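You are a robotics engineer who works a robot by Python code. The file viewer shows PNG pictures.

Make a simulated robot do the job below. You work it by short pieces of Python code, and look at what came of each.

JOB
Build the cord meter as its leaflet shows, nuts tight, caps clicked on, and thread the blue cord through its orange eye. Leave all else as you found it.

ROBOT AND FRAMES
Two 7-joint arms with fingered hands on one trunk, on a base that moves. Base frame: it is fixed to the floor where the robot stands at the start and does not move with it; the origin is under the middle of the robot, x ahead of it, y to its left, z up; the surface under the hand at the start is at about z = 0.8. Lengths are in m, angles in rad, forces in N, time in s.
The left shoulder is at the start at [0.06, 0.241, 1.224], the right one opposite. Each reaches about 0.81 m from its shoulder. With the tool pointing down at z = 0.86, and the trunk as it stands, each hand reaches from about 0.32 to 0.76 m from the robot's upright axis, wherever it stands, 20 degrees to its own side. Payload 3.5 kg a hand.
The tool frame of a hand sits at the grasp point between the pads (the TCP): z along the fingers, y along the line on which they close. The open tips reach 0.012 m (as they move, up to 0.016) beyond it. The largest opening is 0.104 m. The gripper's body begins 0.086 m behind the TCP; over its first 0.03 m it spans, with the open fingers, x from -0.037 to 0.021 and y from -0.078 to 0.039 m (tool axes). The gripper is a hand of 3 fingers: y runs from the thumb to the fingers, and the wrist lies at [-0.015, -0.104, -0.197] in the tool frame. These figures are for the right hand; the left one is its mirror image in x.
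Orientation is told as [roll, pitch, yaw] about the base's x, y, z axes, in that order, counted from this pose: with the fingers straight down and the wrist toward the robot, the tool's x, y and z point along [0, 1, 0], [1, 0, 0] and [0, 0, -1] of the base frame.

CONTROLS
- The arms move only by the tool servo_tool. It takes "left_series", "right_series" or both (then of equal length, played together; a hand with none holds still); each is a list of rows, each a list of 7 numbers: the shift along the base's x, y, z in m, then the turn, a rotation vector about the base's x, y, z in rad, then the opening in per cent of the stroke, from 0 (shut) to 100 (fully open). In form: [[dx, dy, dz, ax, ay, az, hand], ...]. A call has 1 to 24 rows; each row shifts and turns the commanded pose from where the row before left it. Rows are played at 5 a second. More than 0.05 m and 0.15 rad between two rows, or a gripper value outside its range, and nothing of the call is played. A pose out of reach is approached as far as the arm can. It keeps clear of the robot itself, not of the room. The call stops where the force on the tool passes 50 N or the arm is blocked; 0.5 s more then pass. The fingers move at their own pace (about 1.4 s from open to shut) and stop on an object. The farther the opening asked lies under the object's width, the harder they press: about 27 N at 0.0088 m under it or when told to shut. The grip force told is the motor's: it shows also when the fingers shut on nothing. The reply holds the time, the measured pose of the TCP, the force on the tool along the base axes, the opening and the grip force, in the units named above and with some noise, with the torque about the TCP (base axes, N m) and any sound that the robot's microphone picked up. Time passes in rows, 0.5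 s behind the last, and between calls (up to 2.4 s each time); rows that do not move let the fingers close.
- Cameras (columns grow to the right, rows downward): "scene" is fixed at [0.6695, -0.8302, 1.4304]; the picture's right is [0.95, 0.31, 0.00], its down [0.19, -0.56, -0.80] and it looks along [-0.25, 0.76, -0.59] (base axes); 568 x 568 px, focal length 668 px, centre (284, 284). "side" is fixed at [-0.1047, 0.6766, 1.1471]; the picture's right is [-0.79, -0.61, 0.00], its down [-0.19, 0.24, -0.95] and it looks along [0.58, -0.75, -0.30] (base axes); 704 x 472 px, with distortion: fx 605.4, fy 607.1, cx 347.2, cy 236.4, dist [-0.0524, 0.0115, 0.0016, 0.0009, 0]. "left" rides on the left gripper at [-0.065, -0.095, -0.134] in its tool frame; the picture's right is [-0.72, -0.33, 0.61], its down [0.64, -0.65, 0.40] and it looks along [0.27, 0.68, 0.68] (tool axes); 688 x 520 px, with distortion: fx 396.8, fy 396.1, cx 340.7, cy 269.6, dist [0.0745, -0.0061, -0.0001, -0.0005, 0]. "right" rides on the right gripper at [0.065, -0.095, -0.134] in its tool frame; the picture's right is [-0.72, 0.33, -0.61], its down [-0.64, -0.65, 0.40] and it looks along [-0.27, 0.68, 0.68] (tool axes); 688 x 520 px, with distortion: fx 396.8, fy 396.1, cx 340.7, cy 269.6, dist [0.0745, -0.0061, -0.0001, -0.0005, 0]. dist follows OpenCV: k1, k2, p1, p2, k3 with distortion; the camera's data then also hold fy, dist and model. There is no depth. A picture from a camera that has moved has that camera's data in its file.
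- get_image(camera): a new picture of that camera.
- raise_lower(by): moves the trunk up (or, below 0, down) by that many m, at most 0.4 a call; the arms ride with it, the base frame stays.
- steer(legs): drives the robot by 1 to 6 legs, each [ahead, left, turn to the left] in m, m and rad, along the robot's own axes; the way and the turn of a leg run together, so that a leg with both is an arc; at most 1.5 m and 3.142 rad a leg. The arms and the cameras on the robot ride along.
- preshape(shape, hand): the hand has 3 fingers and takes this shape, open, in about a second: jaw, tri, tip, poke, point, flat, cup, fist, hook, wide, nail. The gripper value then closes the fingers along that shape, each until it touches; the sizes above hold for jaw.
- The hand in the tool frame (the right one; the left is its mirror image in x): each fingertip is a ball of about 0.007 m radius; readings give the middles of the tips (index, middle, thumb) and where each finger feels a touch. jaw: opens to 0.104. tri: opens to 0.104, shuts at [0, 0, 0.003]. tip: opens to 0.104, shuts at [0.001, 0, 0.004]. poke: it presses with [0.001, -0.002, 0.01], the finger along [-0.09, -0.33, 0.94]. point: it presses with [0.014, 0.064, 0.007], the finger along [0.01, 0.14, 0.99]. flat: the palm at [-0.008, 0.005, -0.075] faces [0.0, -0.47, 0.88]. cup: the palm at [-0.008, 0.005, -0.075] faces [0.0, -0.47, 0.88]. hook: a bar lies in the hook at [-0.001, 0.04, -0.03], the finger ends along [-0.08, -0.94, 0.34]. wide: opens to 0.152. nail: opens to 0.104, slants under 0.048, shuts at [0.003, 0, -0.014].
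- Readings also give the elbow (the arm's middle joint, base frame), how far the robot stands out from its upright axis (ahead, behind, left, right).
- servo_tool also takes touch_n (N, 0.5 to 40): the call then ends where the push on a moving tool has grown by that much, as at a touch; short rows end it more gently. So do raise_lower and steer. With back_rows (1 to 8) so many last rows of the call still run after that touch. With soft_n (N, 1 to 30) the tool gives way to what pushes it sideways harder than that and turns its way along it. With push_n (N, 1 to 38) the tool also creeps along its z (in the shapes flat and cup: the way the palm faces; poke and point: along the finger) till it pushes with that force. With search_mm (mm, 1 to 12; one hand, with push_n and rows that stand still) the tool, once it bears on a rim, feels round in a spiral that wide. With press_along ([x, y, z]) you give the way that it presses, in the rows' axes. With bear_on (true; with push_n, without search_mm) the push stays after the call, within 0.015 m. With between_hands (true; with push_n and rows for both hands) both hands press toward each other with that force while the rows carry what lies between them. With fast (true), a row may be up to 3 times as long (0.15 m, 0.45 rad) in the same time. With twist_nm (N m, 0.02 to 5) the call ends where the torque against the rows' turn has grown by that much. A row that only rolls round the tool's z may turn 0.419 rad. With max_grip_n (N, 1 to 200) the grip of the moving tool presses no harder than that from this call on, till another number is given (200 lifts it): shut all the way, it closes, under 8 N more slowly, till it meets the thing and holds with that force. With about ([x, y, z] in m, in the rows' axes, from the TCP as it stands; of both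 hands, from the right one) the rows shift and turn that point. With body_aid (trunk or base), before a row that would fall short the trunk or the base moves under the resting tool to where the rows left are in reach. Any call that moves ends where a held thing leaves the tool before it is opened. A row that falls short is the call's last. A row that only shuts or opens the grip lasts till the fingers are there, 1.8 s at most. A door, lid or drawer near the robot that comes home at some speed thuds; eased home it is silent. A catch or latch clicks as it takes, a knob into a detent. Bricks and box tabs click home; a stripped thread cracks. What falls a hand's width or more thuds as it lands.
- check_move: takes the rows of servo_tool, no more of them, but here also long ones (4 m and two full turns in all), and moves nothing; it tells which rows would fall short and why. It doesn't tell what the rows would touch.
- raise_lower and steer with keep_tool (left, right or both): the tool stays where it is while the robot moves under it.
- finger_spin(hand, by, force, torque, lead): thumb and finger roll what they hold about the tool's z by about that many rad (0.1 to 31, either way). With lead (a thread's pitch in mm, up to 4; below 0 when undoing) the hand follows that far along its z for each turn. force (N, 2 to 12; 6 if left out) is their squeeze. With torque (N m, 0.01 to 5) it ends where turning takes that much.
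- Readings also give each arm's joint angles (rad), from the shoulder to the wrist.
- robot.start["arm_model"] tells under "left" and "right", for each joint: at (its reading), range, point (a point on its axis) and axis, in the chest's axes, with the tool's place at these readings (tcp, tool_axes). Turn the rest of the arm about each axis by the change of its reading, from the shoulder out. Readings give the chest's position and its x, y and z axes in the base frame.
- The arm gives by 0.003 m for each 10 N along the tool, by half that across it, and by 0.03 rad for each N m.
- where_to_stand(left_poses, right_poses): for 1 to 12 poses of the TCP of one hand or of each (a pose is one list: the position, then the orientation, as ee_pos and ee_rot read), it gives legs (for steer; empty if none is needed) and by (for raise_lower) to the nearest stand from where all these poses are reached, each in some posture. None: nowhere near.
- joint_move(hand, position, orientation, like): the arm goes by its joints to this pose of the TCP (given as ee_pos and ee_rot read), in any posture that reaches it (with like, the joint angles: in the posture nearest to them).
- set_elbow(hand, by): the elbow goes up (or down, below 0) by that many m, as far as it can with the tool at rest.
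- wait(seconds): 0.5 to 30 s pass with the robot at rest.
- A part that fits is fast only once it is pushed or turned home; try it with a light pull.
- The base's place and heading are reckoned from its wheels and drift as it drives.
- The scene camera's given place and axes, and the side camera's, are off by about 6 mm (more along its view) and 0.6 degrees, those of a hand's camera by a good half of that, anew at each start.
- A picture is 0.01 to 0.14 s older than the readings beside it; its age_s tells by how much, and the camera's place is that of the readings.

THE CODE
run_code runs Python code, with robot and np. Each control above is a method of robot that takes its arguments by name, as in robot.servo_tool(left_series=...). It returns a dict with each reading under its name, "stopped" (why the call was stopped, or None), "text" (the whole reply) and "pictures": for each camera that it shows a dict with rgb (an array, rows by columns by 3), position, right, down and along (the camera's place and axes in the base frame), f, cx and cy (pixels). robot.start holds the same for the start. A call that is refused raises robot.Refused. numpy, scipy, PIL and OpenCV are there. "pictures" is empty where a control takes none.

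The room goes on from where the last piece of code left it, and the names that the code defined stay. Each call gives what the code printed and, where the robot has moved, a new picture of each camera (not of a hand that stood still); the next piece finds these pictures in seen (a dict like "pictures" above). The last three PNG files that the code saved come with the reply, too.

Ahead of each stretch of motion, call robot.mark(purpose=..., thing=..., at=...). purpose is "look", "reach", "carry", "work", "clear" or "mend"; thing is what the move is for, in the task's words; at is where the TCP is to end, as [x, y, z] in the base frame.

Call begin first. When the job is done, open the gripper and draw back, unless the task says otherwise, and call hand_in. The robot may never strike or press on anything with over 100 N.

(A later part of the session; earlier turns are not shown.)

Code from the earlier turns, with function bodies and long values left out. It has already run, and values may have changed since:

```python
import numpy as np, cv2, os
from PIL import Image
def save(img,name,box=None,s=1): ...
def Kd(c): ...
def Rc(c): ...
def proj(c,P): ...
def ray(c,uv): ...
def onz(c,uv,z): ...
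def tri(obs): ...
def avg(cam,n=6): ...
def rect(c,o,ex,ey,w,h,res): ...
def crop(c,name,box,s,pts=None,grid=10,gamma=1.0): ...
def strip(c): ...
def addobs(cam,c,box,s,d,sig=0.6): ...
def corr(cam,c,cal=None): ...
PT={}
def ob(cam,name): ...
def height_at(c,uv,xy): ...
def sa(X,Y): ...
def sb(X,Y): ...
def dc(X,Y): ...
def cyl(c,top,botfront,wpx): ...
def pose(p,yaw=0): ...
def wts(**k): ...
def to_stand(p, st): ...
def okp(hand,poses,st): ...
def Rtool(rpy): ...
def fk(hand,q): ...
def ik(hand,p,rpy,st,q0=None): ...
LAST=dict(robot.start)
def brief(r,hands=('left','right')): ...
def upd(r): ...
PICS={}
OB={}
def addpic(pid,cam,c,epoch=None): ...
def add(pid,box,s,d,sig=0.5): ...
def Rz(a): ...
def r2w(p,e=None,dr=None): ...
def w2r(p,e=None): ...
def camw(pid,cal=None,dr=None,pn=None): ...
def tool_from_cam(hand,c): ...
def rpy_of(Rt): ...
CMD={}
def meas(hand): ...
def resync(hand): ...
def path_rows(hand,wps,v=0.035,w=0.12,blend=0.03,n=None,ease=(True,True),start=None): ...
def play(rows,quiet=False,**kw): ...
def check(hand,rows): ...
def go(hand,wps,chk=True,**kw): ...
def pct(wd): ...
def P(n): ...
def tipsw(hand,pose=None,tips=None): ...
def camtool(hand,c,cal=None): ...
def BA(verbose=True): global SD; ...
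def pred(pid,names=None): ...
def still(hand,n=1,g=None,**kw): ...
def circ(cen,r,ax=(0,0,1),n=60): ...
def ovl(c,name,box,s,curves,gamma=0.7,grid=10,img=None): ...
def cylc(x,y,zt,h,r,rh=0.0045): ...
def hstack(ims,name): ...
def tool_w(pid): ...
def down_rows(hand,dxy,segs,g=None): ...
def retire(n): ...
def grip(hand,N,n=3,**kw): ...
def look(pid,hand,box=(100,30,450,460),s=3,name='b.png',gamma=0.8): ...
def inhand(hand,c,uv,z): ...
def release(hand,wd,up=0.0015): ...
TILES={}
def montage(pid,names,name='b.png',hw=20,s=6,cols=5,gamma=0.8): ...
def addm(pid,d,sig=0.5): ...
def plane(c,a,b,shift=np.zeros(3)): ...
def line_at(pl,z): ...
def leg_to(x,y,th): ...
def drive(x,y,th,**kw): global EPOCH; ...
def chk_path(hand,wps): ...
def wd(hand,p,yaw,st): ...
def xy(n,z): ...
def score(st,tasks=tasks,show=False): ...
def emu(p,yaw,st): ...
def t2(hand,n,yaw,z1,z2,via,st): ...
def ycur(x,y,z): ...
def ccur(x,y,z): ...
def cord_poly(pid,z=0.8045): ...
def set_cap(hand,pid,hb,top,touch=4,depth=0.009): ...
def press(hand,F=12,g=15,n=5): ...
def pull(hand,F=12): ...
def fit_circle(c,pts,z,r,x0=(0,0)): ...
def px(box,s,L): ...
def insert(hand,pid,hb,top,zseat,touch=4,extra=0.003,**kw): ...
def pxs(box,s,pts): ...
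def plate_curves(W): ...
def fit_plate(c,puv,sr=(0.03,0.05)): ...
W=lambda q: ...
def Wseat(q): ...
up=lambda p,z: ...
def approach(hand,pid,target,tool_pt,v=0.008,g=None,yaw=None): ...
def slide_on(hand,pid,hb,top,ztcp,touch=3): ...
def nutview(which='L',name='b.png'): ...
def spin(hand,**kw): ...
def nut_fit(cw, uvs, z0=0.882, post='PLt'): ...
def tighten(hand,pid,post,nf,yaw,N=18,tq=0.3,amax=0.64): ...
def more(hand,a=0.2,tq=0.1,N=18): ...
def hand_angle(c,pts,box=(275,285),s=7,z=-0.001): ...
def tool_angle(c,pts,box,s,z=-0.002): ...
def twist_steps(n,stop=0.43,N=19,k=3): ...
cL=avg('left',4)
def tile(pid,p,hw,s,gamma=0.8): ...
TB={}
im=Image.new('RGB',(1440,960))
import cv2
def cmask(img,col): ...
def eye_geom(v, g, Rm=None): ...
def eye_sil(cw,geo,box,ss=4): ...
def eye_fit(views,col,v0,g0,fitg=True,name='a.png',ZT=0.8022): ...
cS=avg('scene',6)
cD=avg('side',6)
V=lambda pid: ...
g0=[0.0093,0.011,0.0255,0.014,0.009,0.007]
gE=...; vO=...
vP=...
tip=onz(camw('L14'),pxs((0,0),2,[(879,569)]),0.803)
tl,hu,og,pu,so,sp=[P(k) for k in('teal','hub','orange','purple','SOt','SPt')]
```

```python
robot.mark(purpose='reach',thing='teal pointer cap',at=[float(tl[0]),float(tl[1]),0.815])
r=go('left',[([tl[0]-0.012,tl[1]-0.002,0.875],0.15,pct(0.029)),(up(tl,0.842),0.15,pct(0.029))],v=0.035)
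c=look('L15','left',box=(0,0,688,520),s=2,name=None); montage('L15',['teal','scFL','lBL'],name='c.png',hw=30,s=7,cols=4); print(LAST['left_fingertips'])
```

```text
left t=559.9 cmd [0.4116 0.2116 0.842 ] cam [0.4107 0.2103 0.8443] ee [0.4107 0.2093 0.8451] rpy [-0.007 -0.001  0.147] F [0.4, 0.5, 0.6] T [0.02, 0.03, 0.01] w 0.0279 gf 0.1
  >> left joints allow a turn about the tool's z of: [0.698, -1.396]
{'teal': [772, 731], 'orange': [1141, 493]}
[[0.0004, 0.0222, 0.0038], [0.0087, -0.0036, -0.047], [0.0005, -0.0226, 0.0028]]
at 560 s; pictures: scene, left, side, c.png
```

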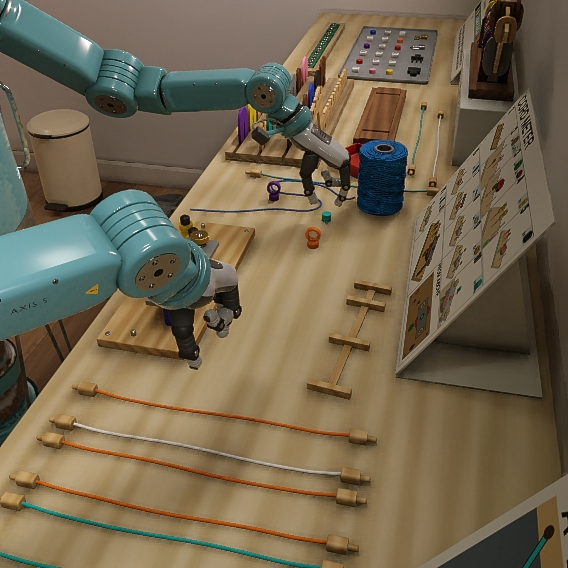

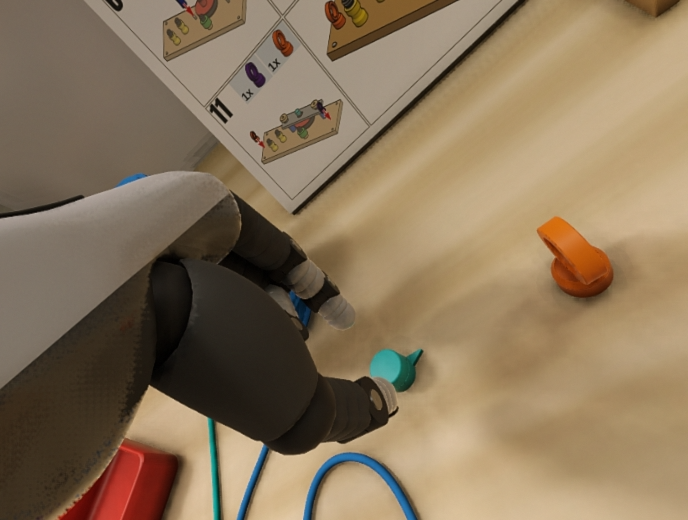

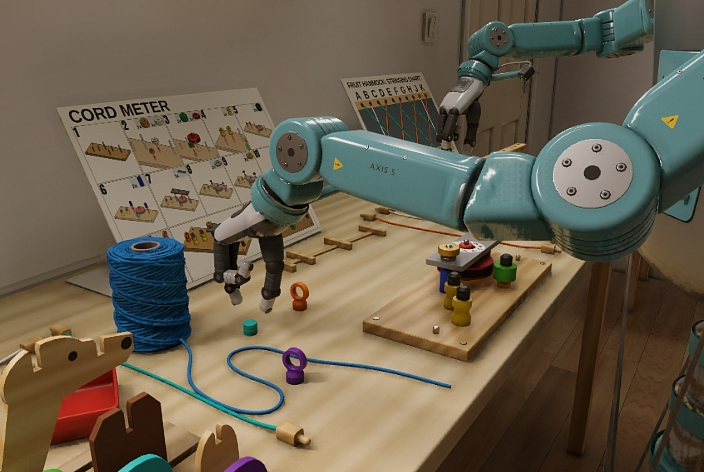

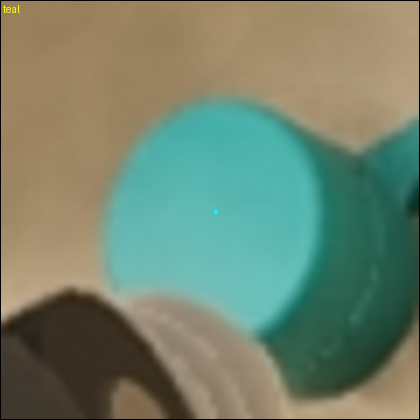

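```python
x0,y0,ox,oy,s=TILES['L15']['teal']
pts=np.array([(222,97),(285,118),(316,170),(322,225),(300,292),(262,332),(103,232),(115,175),(160,118),(112,283)])/s-.5+[x0,y0]
cw=camw('L15'); ctr,res=fit_circle(cw,pts,PT['teal'][2],0.0087,PT['teal'][:2]); print(ctr,res)
OB[('L15','teal')]=(proj(cw,ctr)[0],0.5); BA()
pw,Rw=tool_w('L15'); print(pw,PT['teal'],(PT['teal']-pw)@Rw)
tip=np.ravel(onz(camw('L15'),pxs((0,0),1,[(422.5,351)]),0.803)); a_ptr=np.arctan2(*(tip-PT['teal'])[[1,0]]); print(np.degrees(a_ptr))
r=approach('left','L15',PT['teal'],[0.0002,-0.0003,-0.001],v=0.009)
r=grip('left',14,n=3)
c=avg('left',3); crop(c,'a.png',(300,290,420,410),7,gamma=0.8)
```

```text
[0.4107 0.2102 0.816 ] [-0.06  0.09  0.03  0.12  0.18  0.11  0.14  0.23  0.12  0.  ]
left [-0.0017 -0.0014  0.0019  0.0051 -0.0042  0.0006] +- [0.0004 0.0004 0.0006 0.001  0.0011 0.001 ]
right [-0.0031  0.0036  0.0053  0.0035 -0.0007  0.0042] +- [0.0003 0.0003 0.0004 0.0007 0.0007 0.0007]
drift [-0.0007 -0.0019 -0.0004] +- [0.0008 0.0009 0.0011] rms 0.54 []
[0.4105 0.2078 0.8443] [0.411  0.2095 0.816 ] [0.0019 0.0008 0.0283]
-75.3912374635897
move [ 0.0009  0.0016 -0.0293]
left t=561.6 cmd [0.4124 0.2132 0.8127] cam [0.4118 0.2109 0.8141] ee [0.412  0.2109 0.8158] rpy [-0.007 -0.002  0.148] F [-1.0, 0.5, 1.2] T [0.01, 0.01, -0.01] w 0.0279 gf 0.1
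  >> left joints allow a turn about the tool's z of: [0.524, -1.222]
left t=563.5 cmd [0.4124 0.2132 0.8127] cam [0.4118 0.2109 0.8142] ee [0.412  0.2108 0.8159] rpy [-0.006 -0.002  0.148] F [0.3, 0.1, -0.1] T [0.02, 0.02, 0.02] w 0.0108 gf 14.2
  >> left joints allow a turn about the tool's z of: [0.524, -1.222]
[[-0.0016, 0.0114, 0.0041], [0.0081, -0.0022, -0.0561], [0.0, -0.0162, 0.0035]] [[-0.0009, 0.0067, 0.004], None, [-0.0003, -0.0112, 0.003]]
at 563 s; pictures: scene, left, side, a.png
```

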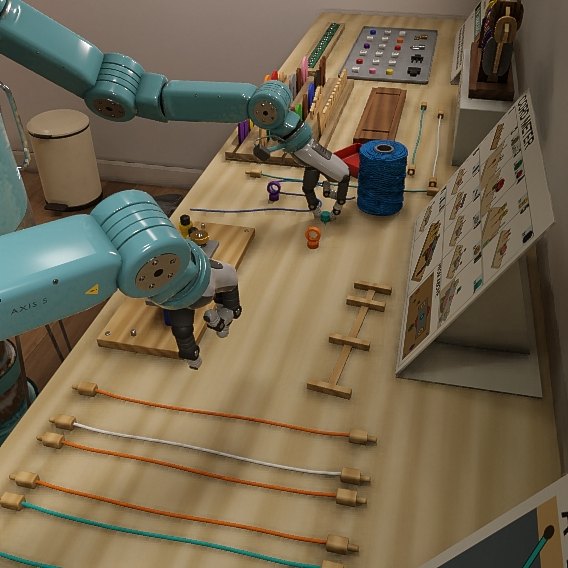

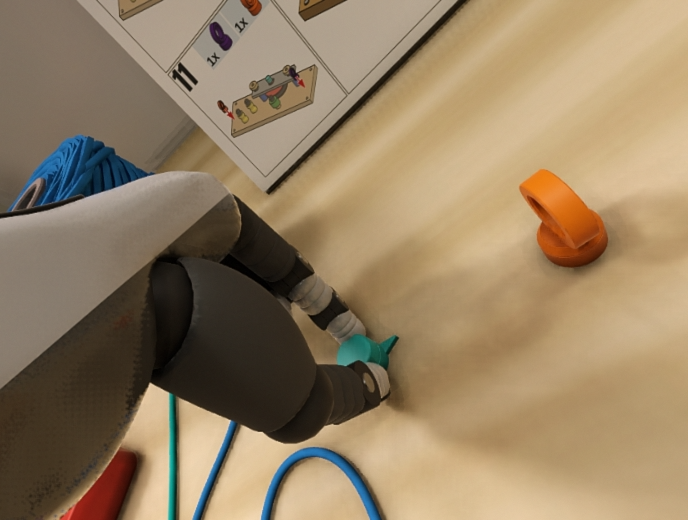

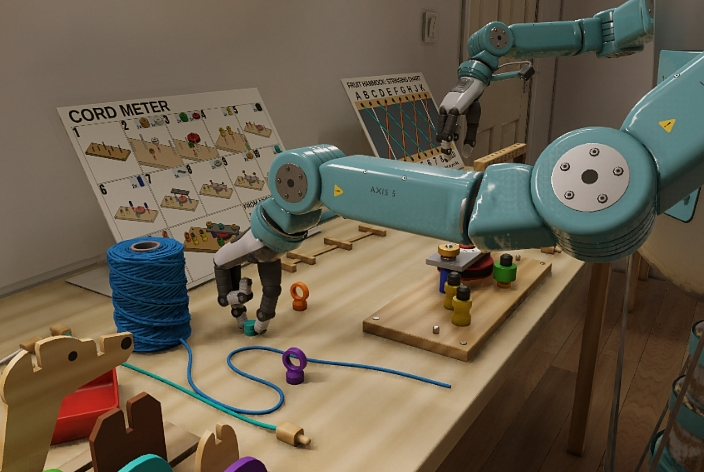

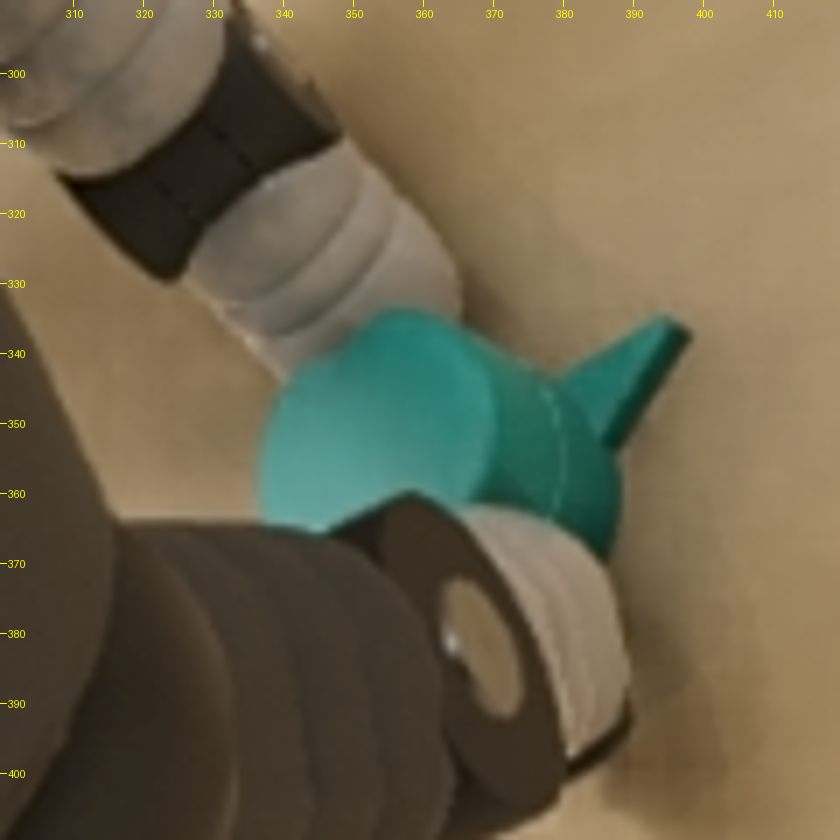

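```python
cG=c; retire('teal'); hu=P('hub')
robot.mark(purpose='carry',thing='teal pointer cap',at=[float(hu[0]),float(hu[1]),0.882])
p0=CMD['left'][0].copy()
r=go('left',[(p0+[0,0,0.018],None,None)],v=0.008,ease=(True,False)); print(r['left_fingertips'],r.get('left_touch'))
if r.get('left_touch') and r['left_width']>0.008:
    r=go('left',[(p0+[-0.008,-0.01,0.07],None,None),([0.33,0.0,0.918],0.03,None),([hu[0]+0.002,hu[1]+0.0015,0.912],-0.02,None),([hu[0]+0.002,hu[1]+0.0015,0.897],None,None)],v=0.036,ease=(False,True))
    print(r['left_fingertips'],r.get('left_touch'))
c=look('L16','left',box=(0,0,688,520),s=2,name=None); crop(c,'a.png',(300,290,420,410),7,gamma=0.8)
montage('L16',['scFR','PLt','PRt','hub','Gc','lBL','lBR','lTL','lTR','SPt'],name='b.png',hw=20,s=7,cols=5)
```

```text
left t=564.6 cmd [0.4124 0.2132 0.8307] cam [0.412  0.2108 0.8301] ee [0.413  0.2129 0.831 ] rpy [-0.005 -0.003  0.149] F [0.2, -0.8, 0.0] T [0.0, -0.01, 0.03] w 0.0108 gf 13.8
  >> left joints allow a turn about the tool's z of: [0.698, -1.396]
[[-0.0016, 0.0114, 0.0041], [0.0076, -0.0024, -0.0581], [0.0, -0.0162, 0.0035]] [[0.0005, 0.0067, 0.0042], None, [0.0002, -0.0111, 0.0029]]
left t=566.1 cmd [ 0.273 -0.085  0.897] cam [0.3771 0.1265 0.8976] ee [0.3771 0.1273 0.8991] rpy [-0.003 -0.008  0.099] F [0.5, -0.2, 0.2] T [0.03, 0.0, 0.04] w 0.0000 gf 1.1
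STOPPED: stopped in row 6 (left hand): the held thing left the tool; the commanded pose is now the measured one
  >> left joints allow a turn about the tool's z of: [1.571, -1.92] | heard: thud | stopped in row 6 (left hand): the held thing left the tool; the commanded pose is now the measured one
[[-0.0011, 0.0046, 0.0034], [0.0086, -0.0035, -0.0475], [-0.0001, -0.009, 0.0026]] None
{'lBL': [909, 129], 'orange': [835, 651], 'hub': [969, 535]}
at 566 s; pictures: scene, left, side, a.png, b.png
```

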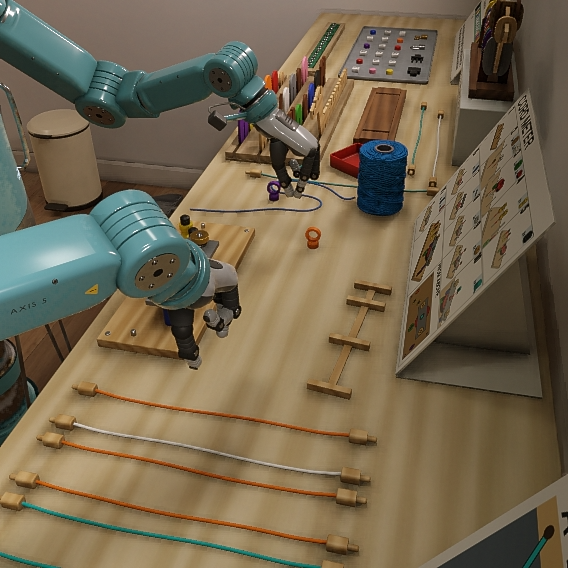

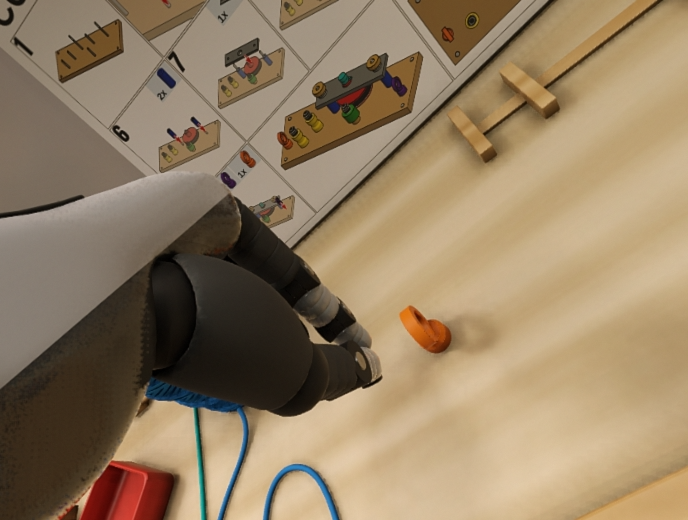

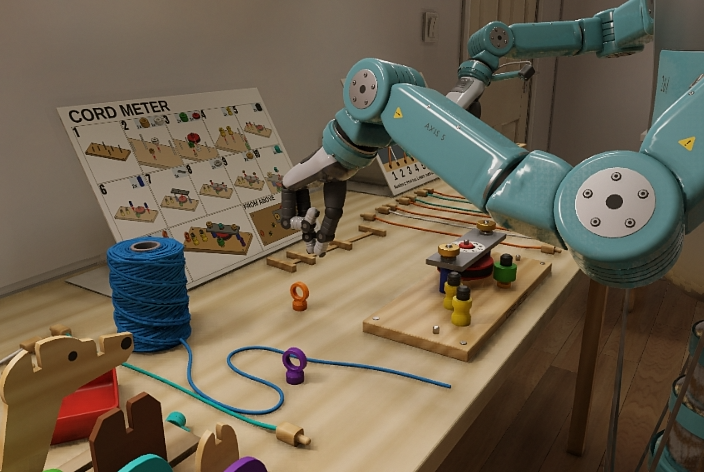

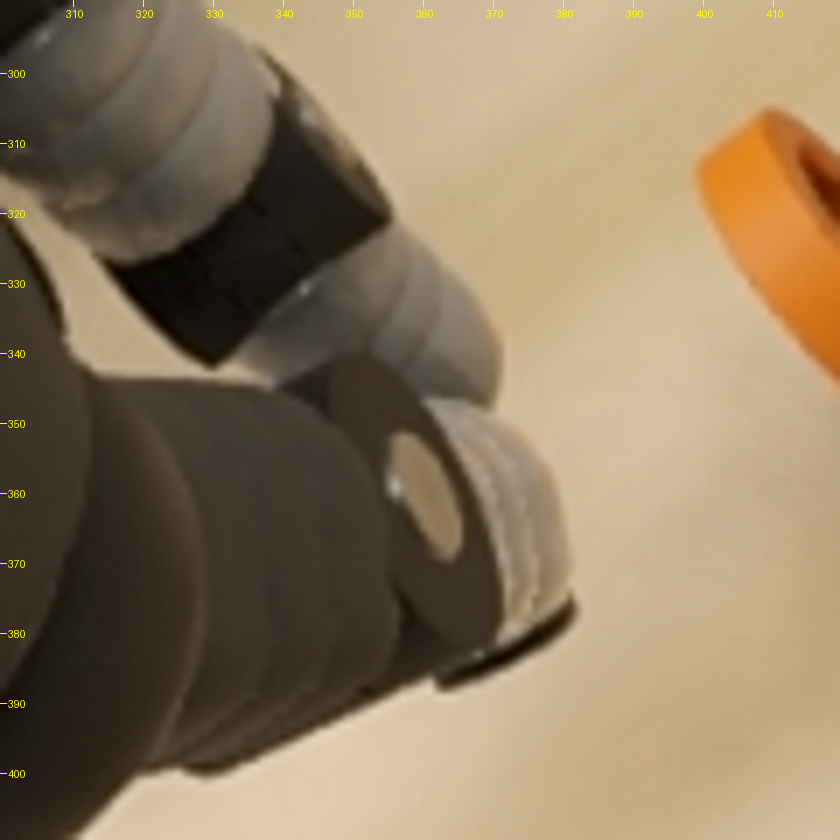

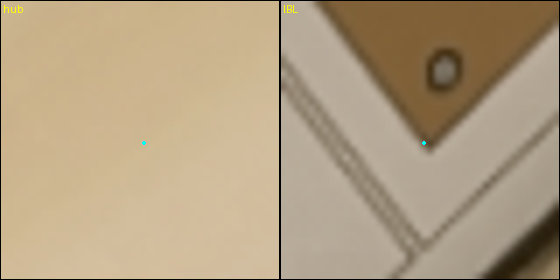

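```python
PICS.pop('L16',None)
cS=avg('scene',8); cD=avg('side',8); cL=avg('left',3); cR=avg('right',3)
crop(cD,'a.png',(60,340,320,472),5,gamma=0.8,grid=20)
crop(cS,'b.png',(220,110,400,230),7,gamma=0.8,grid=20)
crop(cL,'c.png',(0,300,400,520),3,gamma=0.8,grid=20)
print(robot.get_image(camera='side')['text'][:200])
```

```text
taken
at 566 s; pictures: a.png, b.png, c.png
```

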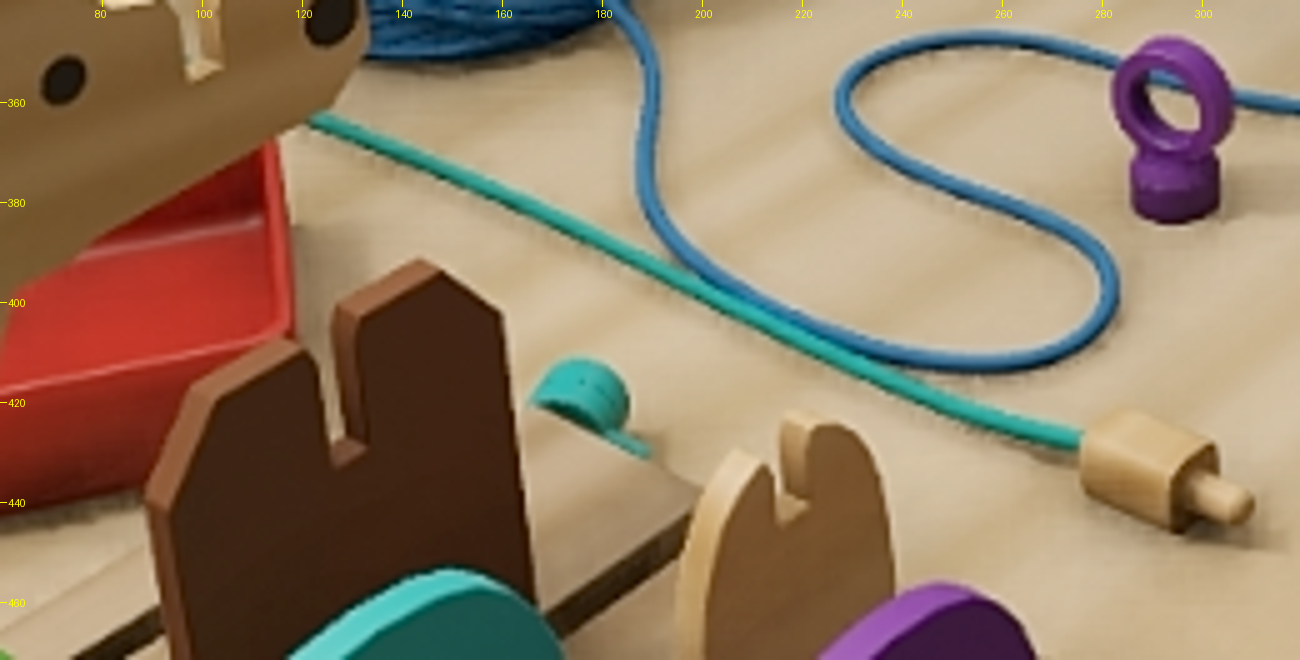

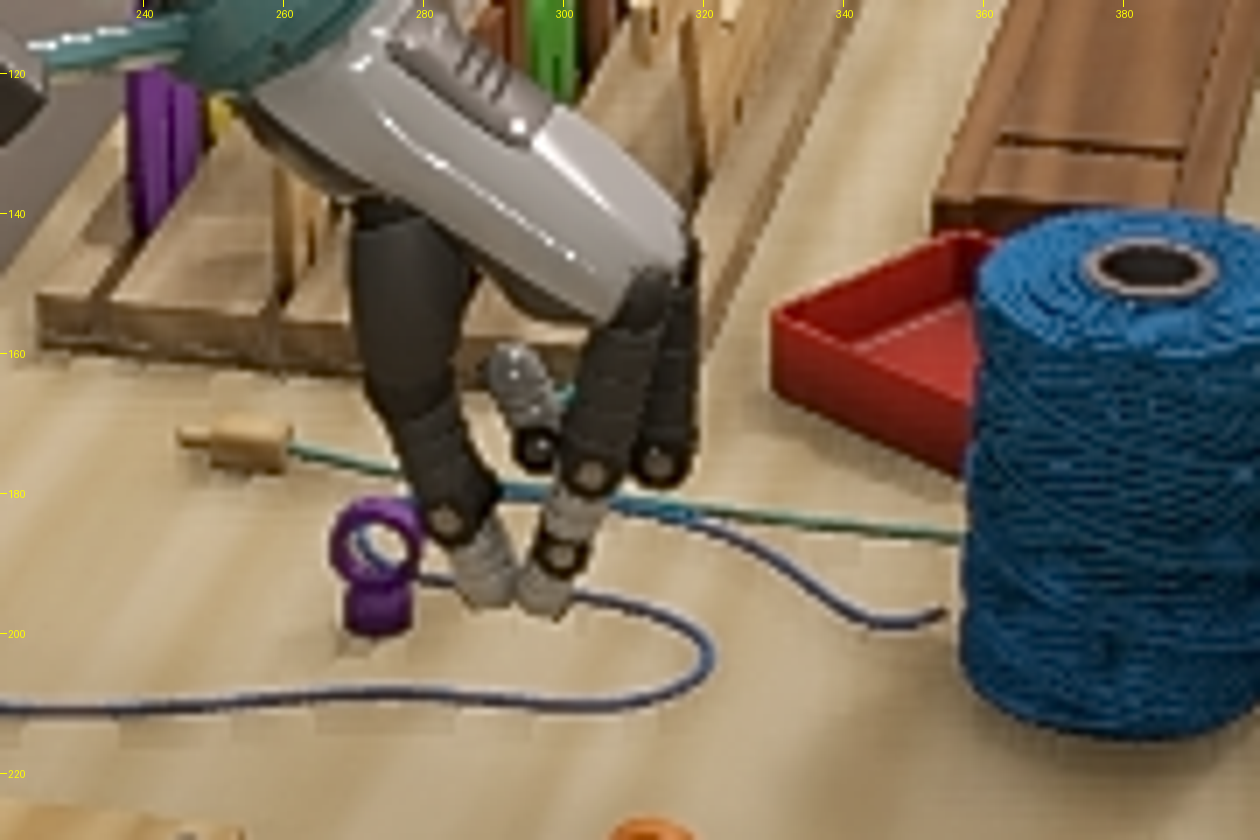

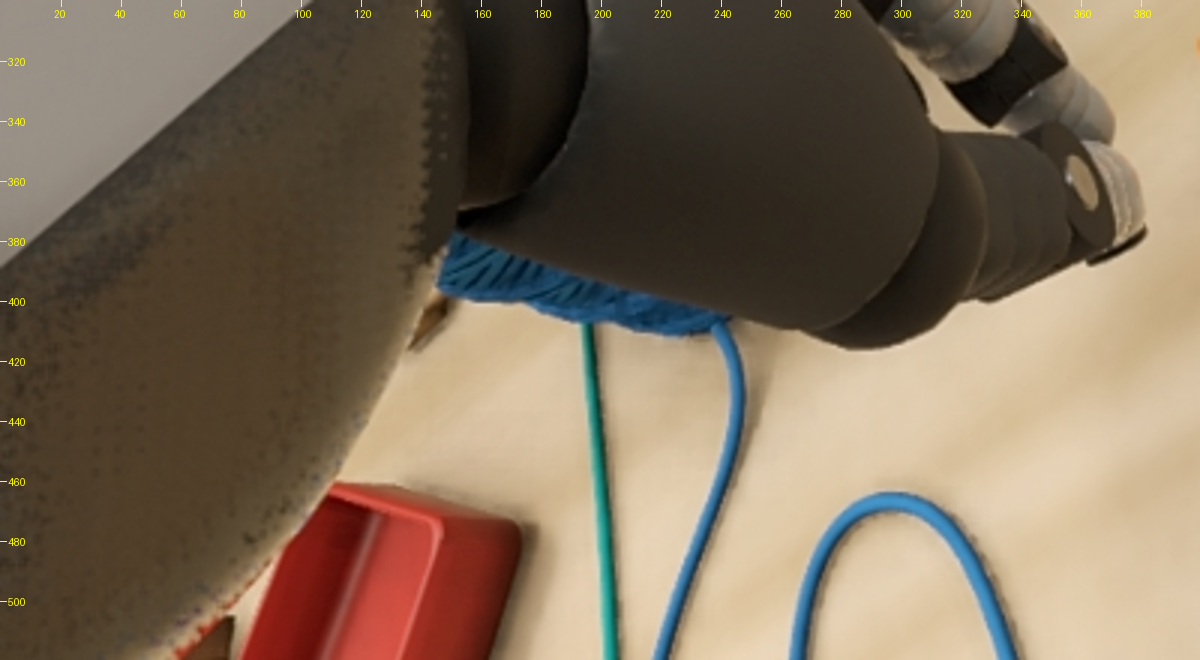

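```python
S_,D_=corr('scene',cS),corr('side',cD)
print('cap',onz(D_,np.array([176.,419.5]),0.8109),onz(S_,np.array([300.5,165.5]),0.8109),tri([(D_,np.array([176.,419.5])),(S_,np.array([300.5,165.5]))]))
print('pointer tip',onz(D_,pxs((60,340),5,[(648,453)]),0.803))
s0=camw('S'); img0=PICS['S']['c']
crop(img0,'a.png',(215,70,385,195),7,gamma=0.8,grid=10)
crop(PICS['D']['c'],'b.png',(0,320,320,472),4,gamma=0.8,grid=20)
crop(PICS['R45']['c'],'c.png',(330,0,500,130),7,gamma=0.8,grid=20)
```

```text
cap [0.3199 0.3915 0.8109] [0.3055 0.3949 0.8109] (array([0.3095, 0.3943, 0.8145]), [array([4.2, 2.3]), array([ 1.7, -1.2])])
pointer tip [0.3064 0.3876 0.803 ]
at 566 s; pictures: a.png, b.png, c.png
```

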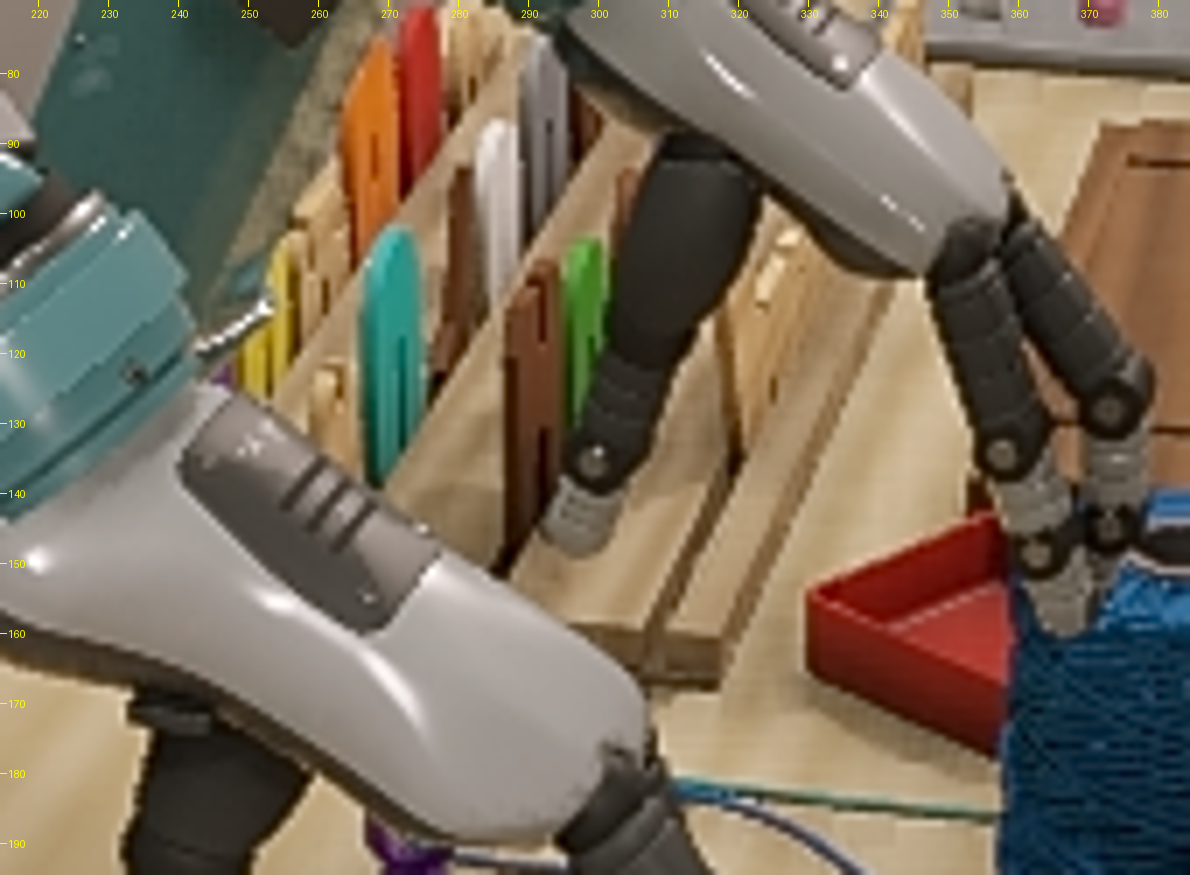

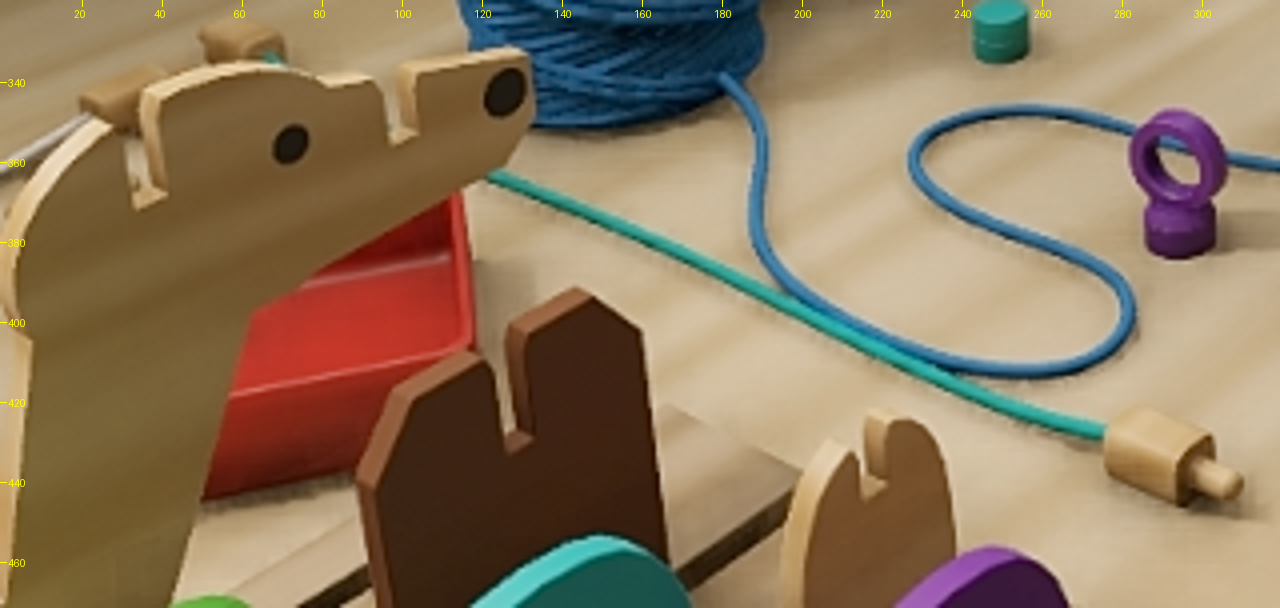

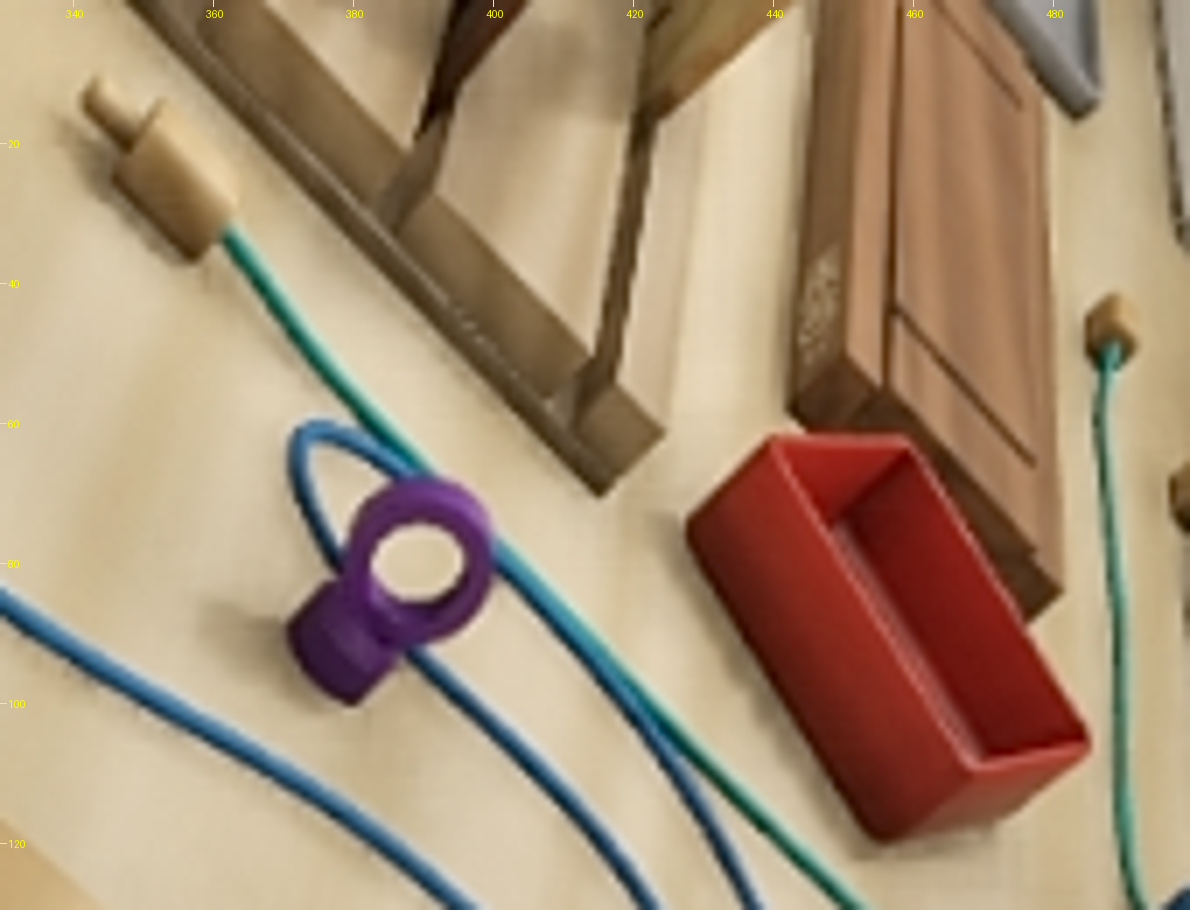

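```python
A=lambda *p:np.array(p,float)
c45=camw('R45')
print('rack corner top',tri([(S_,A(318,158.7)),(c45,A(424,61.5)),(D_,A(167,420.7))]))
print('rack corner bottom',tri([(S_,A(316.7,167.7)),(c45,A(415,70.5))]))
print('rack front left bottom',onz(S_,A(224.6,159),0.8022))
print('tray corner',tri([(S_,A(329.5,154.5)),(c45,A(439.8,62)),(D_,A(118,407))]))
print('brown piece top',tri([(S_,A(291.5,107)),(D_,A(143.5,391.5))]))
for x in (0.30,0.32,0.33): 
    o,dv=ray(D_,A(133,340)) if isinstance(ray(D_,A(133,340)),tuple) else (D_['position'],np.ravel(ray(D_,A(133,340))))
    t=(x-o[0])/np.ravel(dv)[0]; print('camel nose if x=',x,o+t*np.ravel(dv))
print('teal cord',onz(D_,np.array([[150,374.],[200,396],[250,419],[275,427]]),0.804))
print('axis ends',onz(D_,A(172.5,419.5),0.8195),onz(D_,A(176,411.5),0.8195))
crop(cD,'a.png',(155,400,200,440),22,gamma=0.8,grid=5)
```

```text
rack corner top (array([0.3335, 0.4033, 0.8195]), [array([-3.6,  3.1]), array([-2.4, -0.3]), array([-11.1,  -8.7])])
rack corner bottom (array([0.3373, 0.4096, 0.8024]), [array([0.1, 0.4]), array([ 0.3, -0.6])])
rack front left bottom [0.1323 0.3939 0.8022]
tray corner (array([0.3589, 0.4276, 0.8286]), [array([-0.3,  0. ]), array([-0.9,  0.5]), array([-1.4, -1.6])])
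brown piece top (array([0.2592, 0.4633, 0.9043]), [array([-2.3,  1.9]), array([-7.1, -4.6])])
camel nose if x= 0.3 [0.3    0.4373 0.9193]
camel nose if x= 0.32 [0.32   0.4255 0.908 ]
camel nose if x= 0.33 [0.33   0.4196 0.9023]
teal cord [[0.4199 0.3514 0.804 ]
 [0.3428 0.3449 0.804 ]
 [0.2735 0.3406 0.804 ]
 [0.2457 0.3347 0.804 ]]
axis ends [0.3116 0.4008 0.8195] [0.3195 0.3909 0.8195]
at 566 s; pictures: a.png
```

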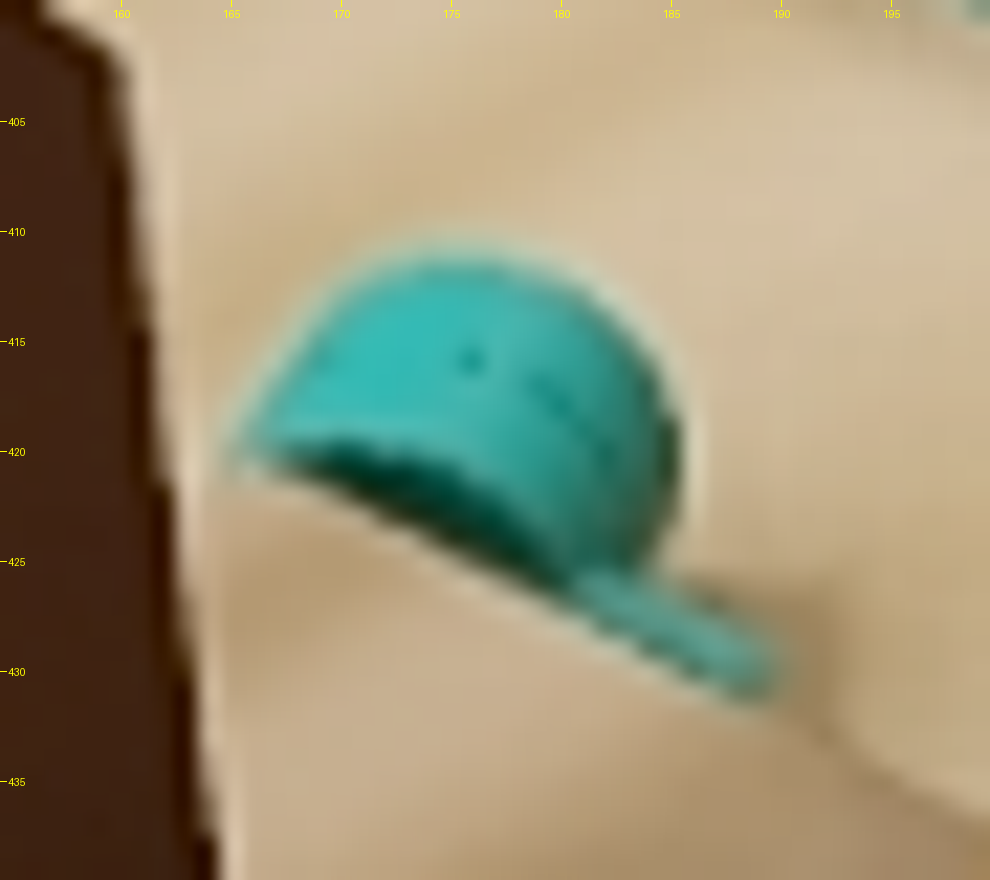

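```python
cp=np.array([0.316,0.399,0.812]); resync('left'); print(CMD['left'][0],LAST['left_joint angles'])
def back(p,rpy,d): return np.array(p)-Rtool(rpy)[:,2]*d
for roll in (0.6,0.75,0.9):
  for yaw in (0.0,0.35,0.7):
    o=[roll,0,yaw]
    print(roll,yaw,chk_path('left',[([0.34,0.28,0.91],[roll*0.7,0,yaw]),(back(cp,o,0.05),o),(cp,o)])[:130])
o=[0.75,0,0.35]
for q in ([0.40,0.03],[0.385,0.19],[0.37,-0.05]):
  for yaw in (0.6,0.0,-0.6,-1.2):
    o2=[0.75-np.pi/2,0,yaw]
    print(q,yaw,chk_path('left',[([0.34,0.28,0.91],[0.5,0,0.3]),(cp,o),(back(cp,o,0.05)+[0,0,0.03],o),([0.37,0.2,0.92],[0,0,yaw/2]),([q[0],q[1],0.87],o2),([q[0],q[1],0.812],o2)])[:130])
```

```text
[0.3771 0.1265 0.8976] [0.81, 0.26, -0.684, 1.581, 0.449, -1.337, 0.311]
0.6 0.0 every row is in reach
0.6 0.35 every row is in reach
0.6 0.7 every row is in reach
0.75 0.0 every row is in reach
0.75 0.35 every row is in reach
0.75 0.7 every row is in reach
0.9 0.0 every row is in reach
0.9 0.35 every row is in reach
0.9 0.7 left hand would fall short: row 3 (row 3: the arm is stretched; short by 0.008 m and 0.0 rad; the last pose is in reach with the t
[0.4, 0.03] 0.6 every row is in reach
[0.4, 0.03] 0.0 every row is in reach
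[0.4, 0.03] -0.6 left hand would fall short: row 5, 6 (row 5: the arm is stretched; short by 0.047 m and 0.227 rad; the last pose is in reach with 
[0.4, 0.03] -1.2 left hand would fall short: row 5, 6 (row 5: the arm is stretched; short by 0.111 m and 0.628 rad; the last pose is in reach with 
[0.385, 0.19] 0.6 every row is in reach
[0.385, 0.19] 0.0 left hand would fall short: row 6 (row 6: the arm is stretched; short by 0.053 m and 0.0 rad; the last pose is in reach with the t
[0.385, 0.19] -0.6 left hand would fall short: row 5, 6 (row 5: the arm is stretched; short by 0.026 m and 0.436 rad; the last pose is in reach with 
[0.385, 0.19] -1.2 left hand would fall short: row 5, 6 (row 5: the arm is stretched; short by 0.038 m and 0.716 rad; no clear posture reaches the la
[0.37, -0.05] 0.6 every row is in reach
[0.37, -0.05] 0.0 every row is in reach
[0.37, -0.05] -0.6 left hand would fall short: row 6 (row 6: the arm is stretched; short by 0.041 m and 0.0 rad; the last pose is in reach with the t
[0.37, -0.05] -1.2 left hand would fall short: row 5, 6 (row 5: the arm is stretched; short by 0.121 m and 0.489 rad; the last pose is in reach with
at 566 s; pictures: scene, side
```

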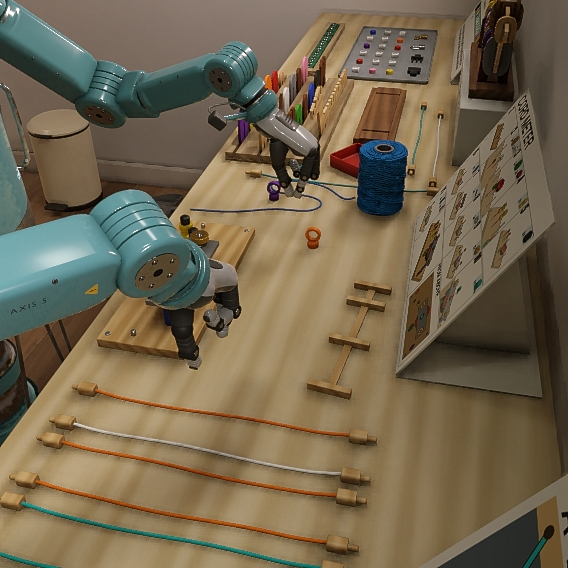

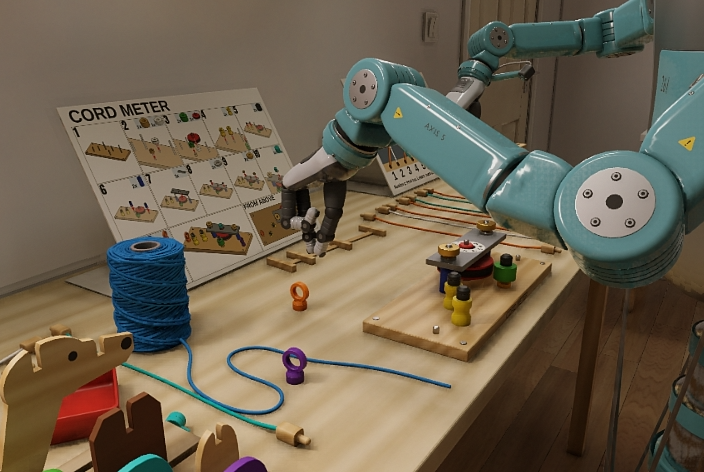

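```python
o=[0.6,0,0.15]; hv=back(cp,o,0.05)
robot.mark(purpose='mend',thing='teal pointer cap',at=[float(x) for x in cp])
r=go('left',[([0.335,0.28,0.905],[0.45,0,0.12],pct(0.030)),(hv,o,pct(0.030))],v=0.035)
c=look('L16','left',box=(0,0,688,520),s=2)
cS=avg('scene',6); cD=avg('side',6); crop(cS,'a.png',(260,130,340,190),12,gamma=0.8)
```

```text
left t=568.8 cmd [0.3202 0.3711 0.8533] cam [0.3193 0.3728 0.8523] ee [0.3201 0.3724 0.8541] rpy [ 0.602 -0.     0.148] F [0.5, 0.2, 0.5] T [0.05, -0.04, 0.01] w 0.0281 gf 0.1
  >> left joints allow a turn about the tool's z of: [1.222, -1.571]
{'purple': [1356, 358]}
at 569 s; pictures: scene, left, side, b.png, a.png
```

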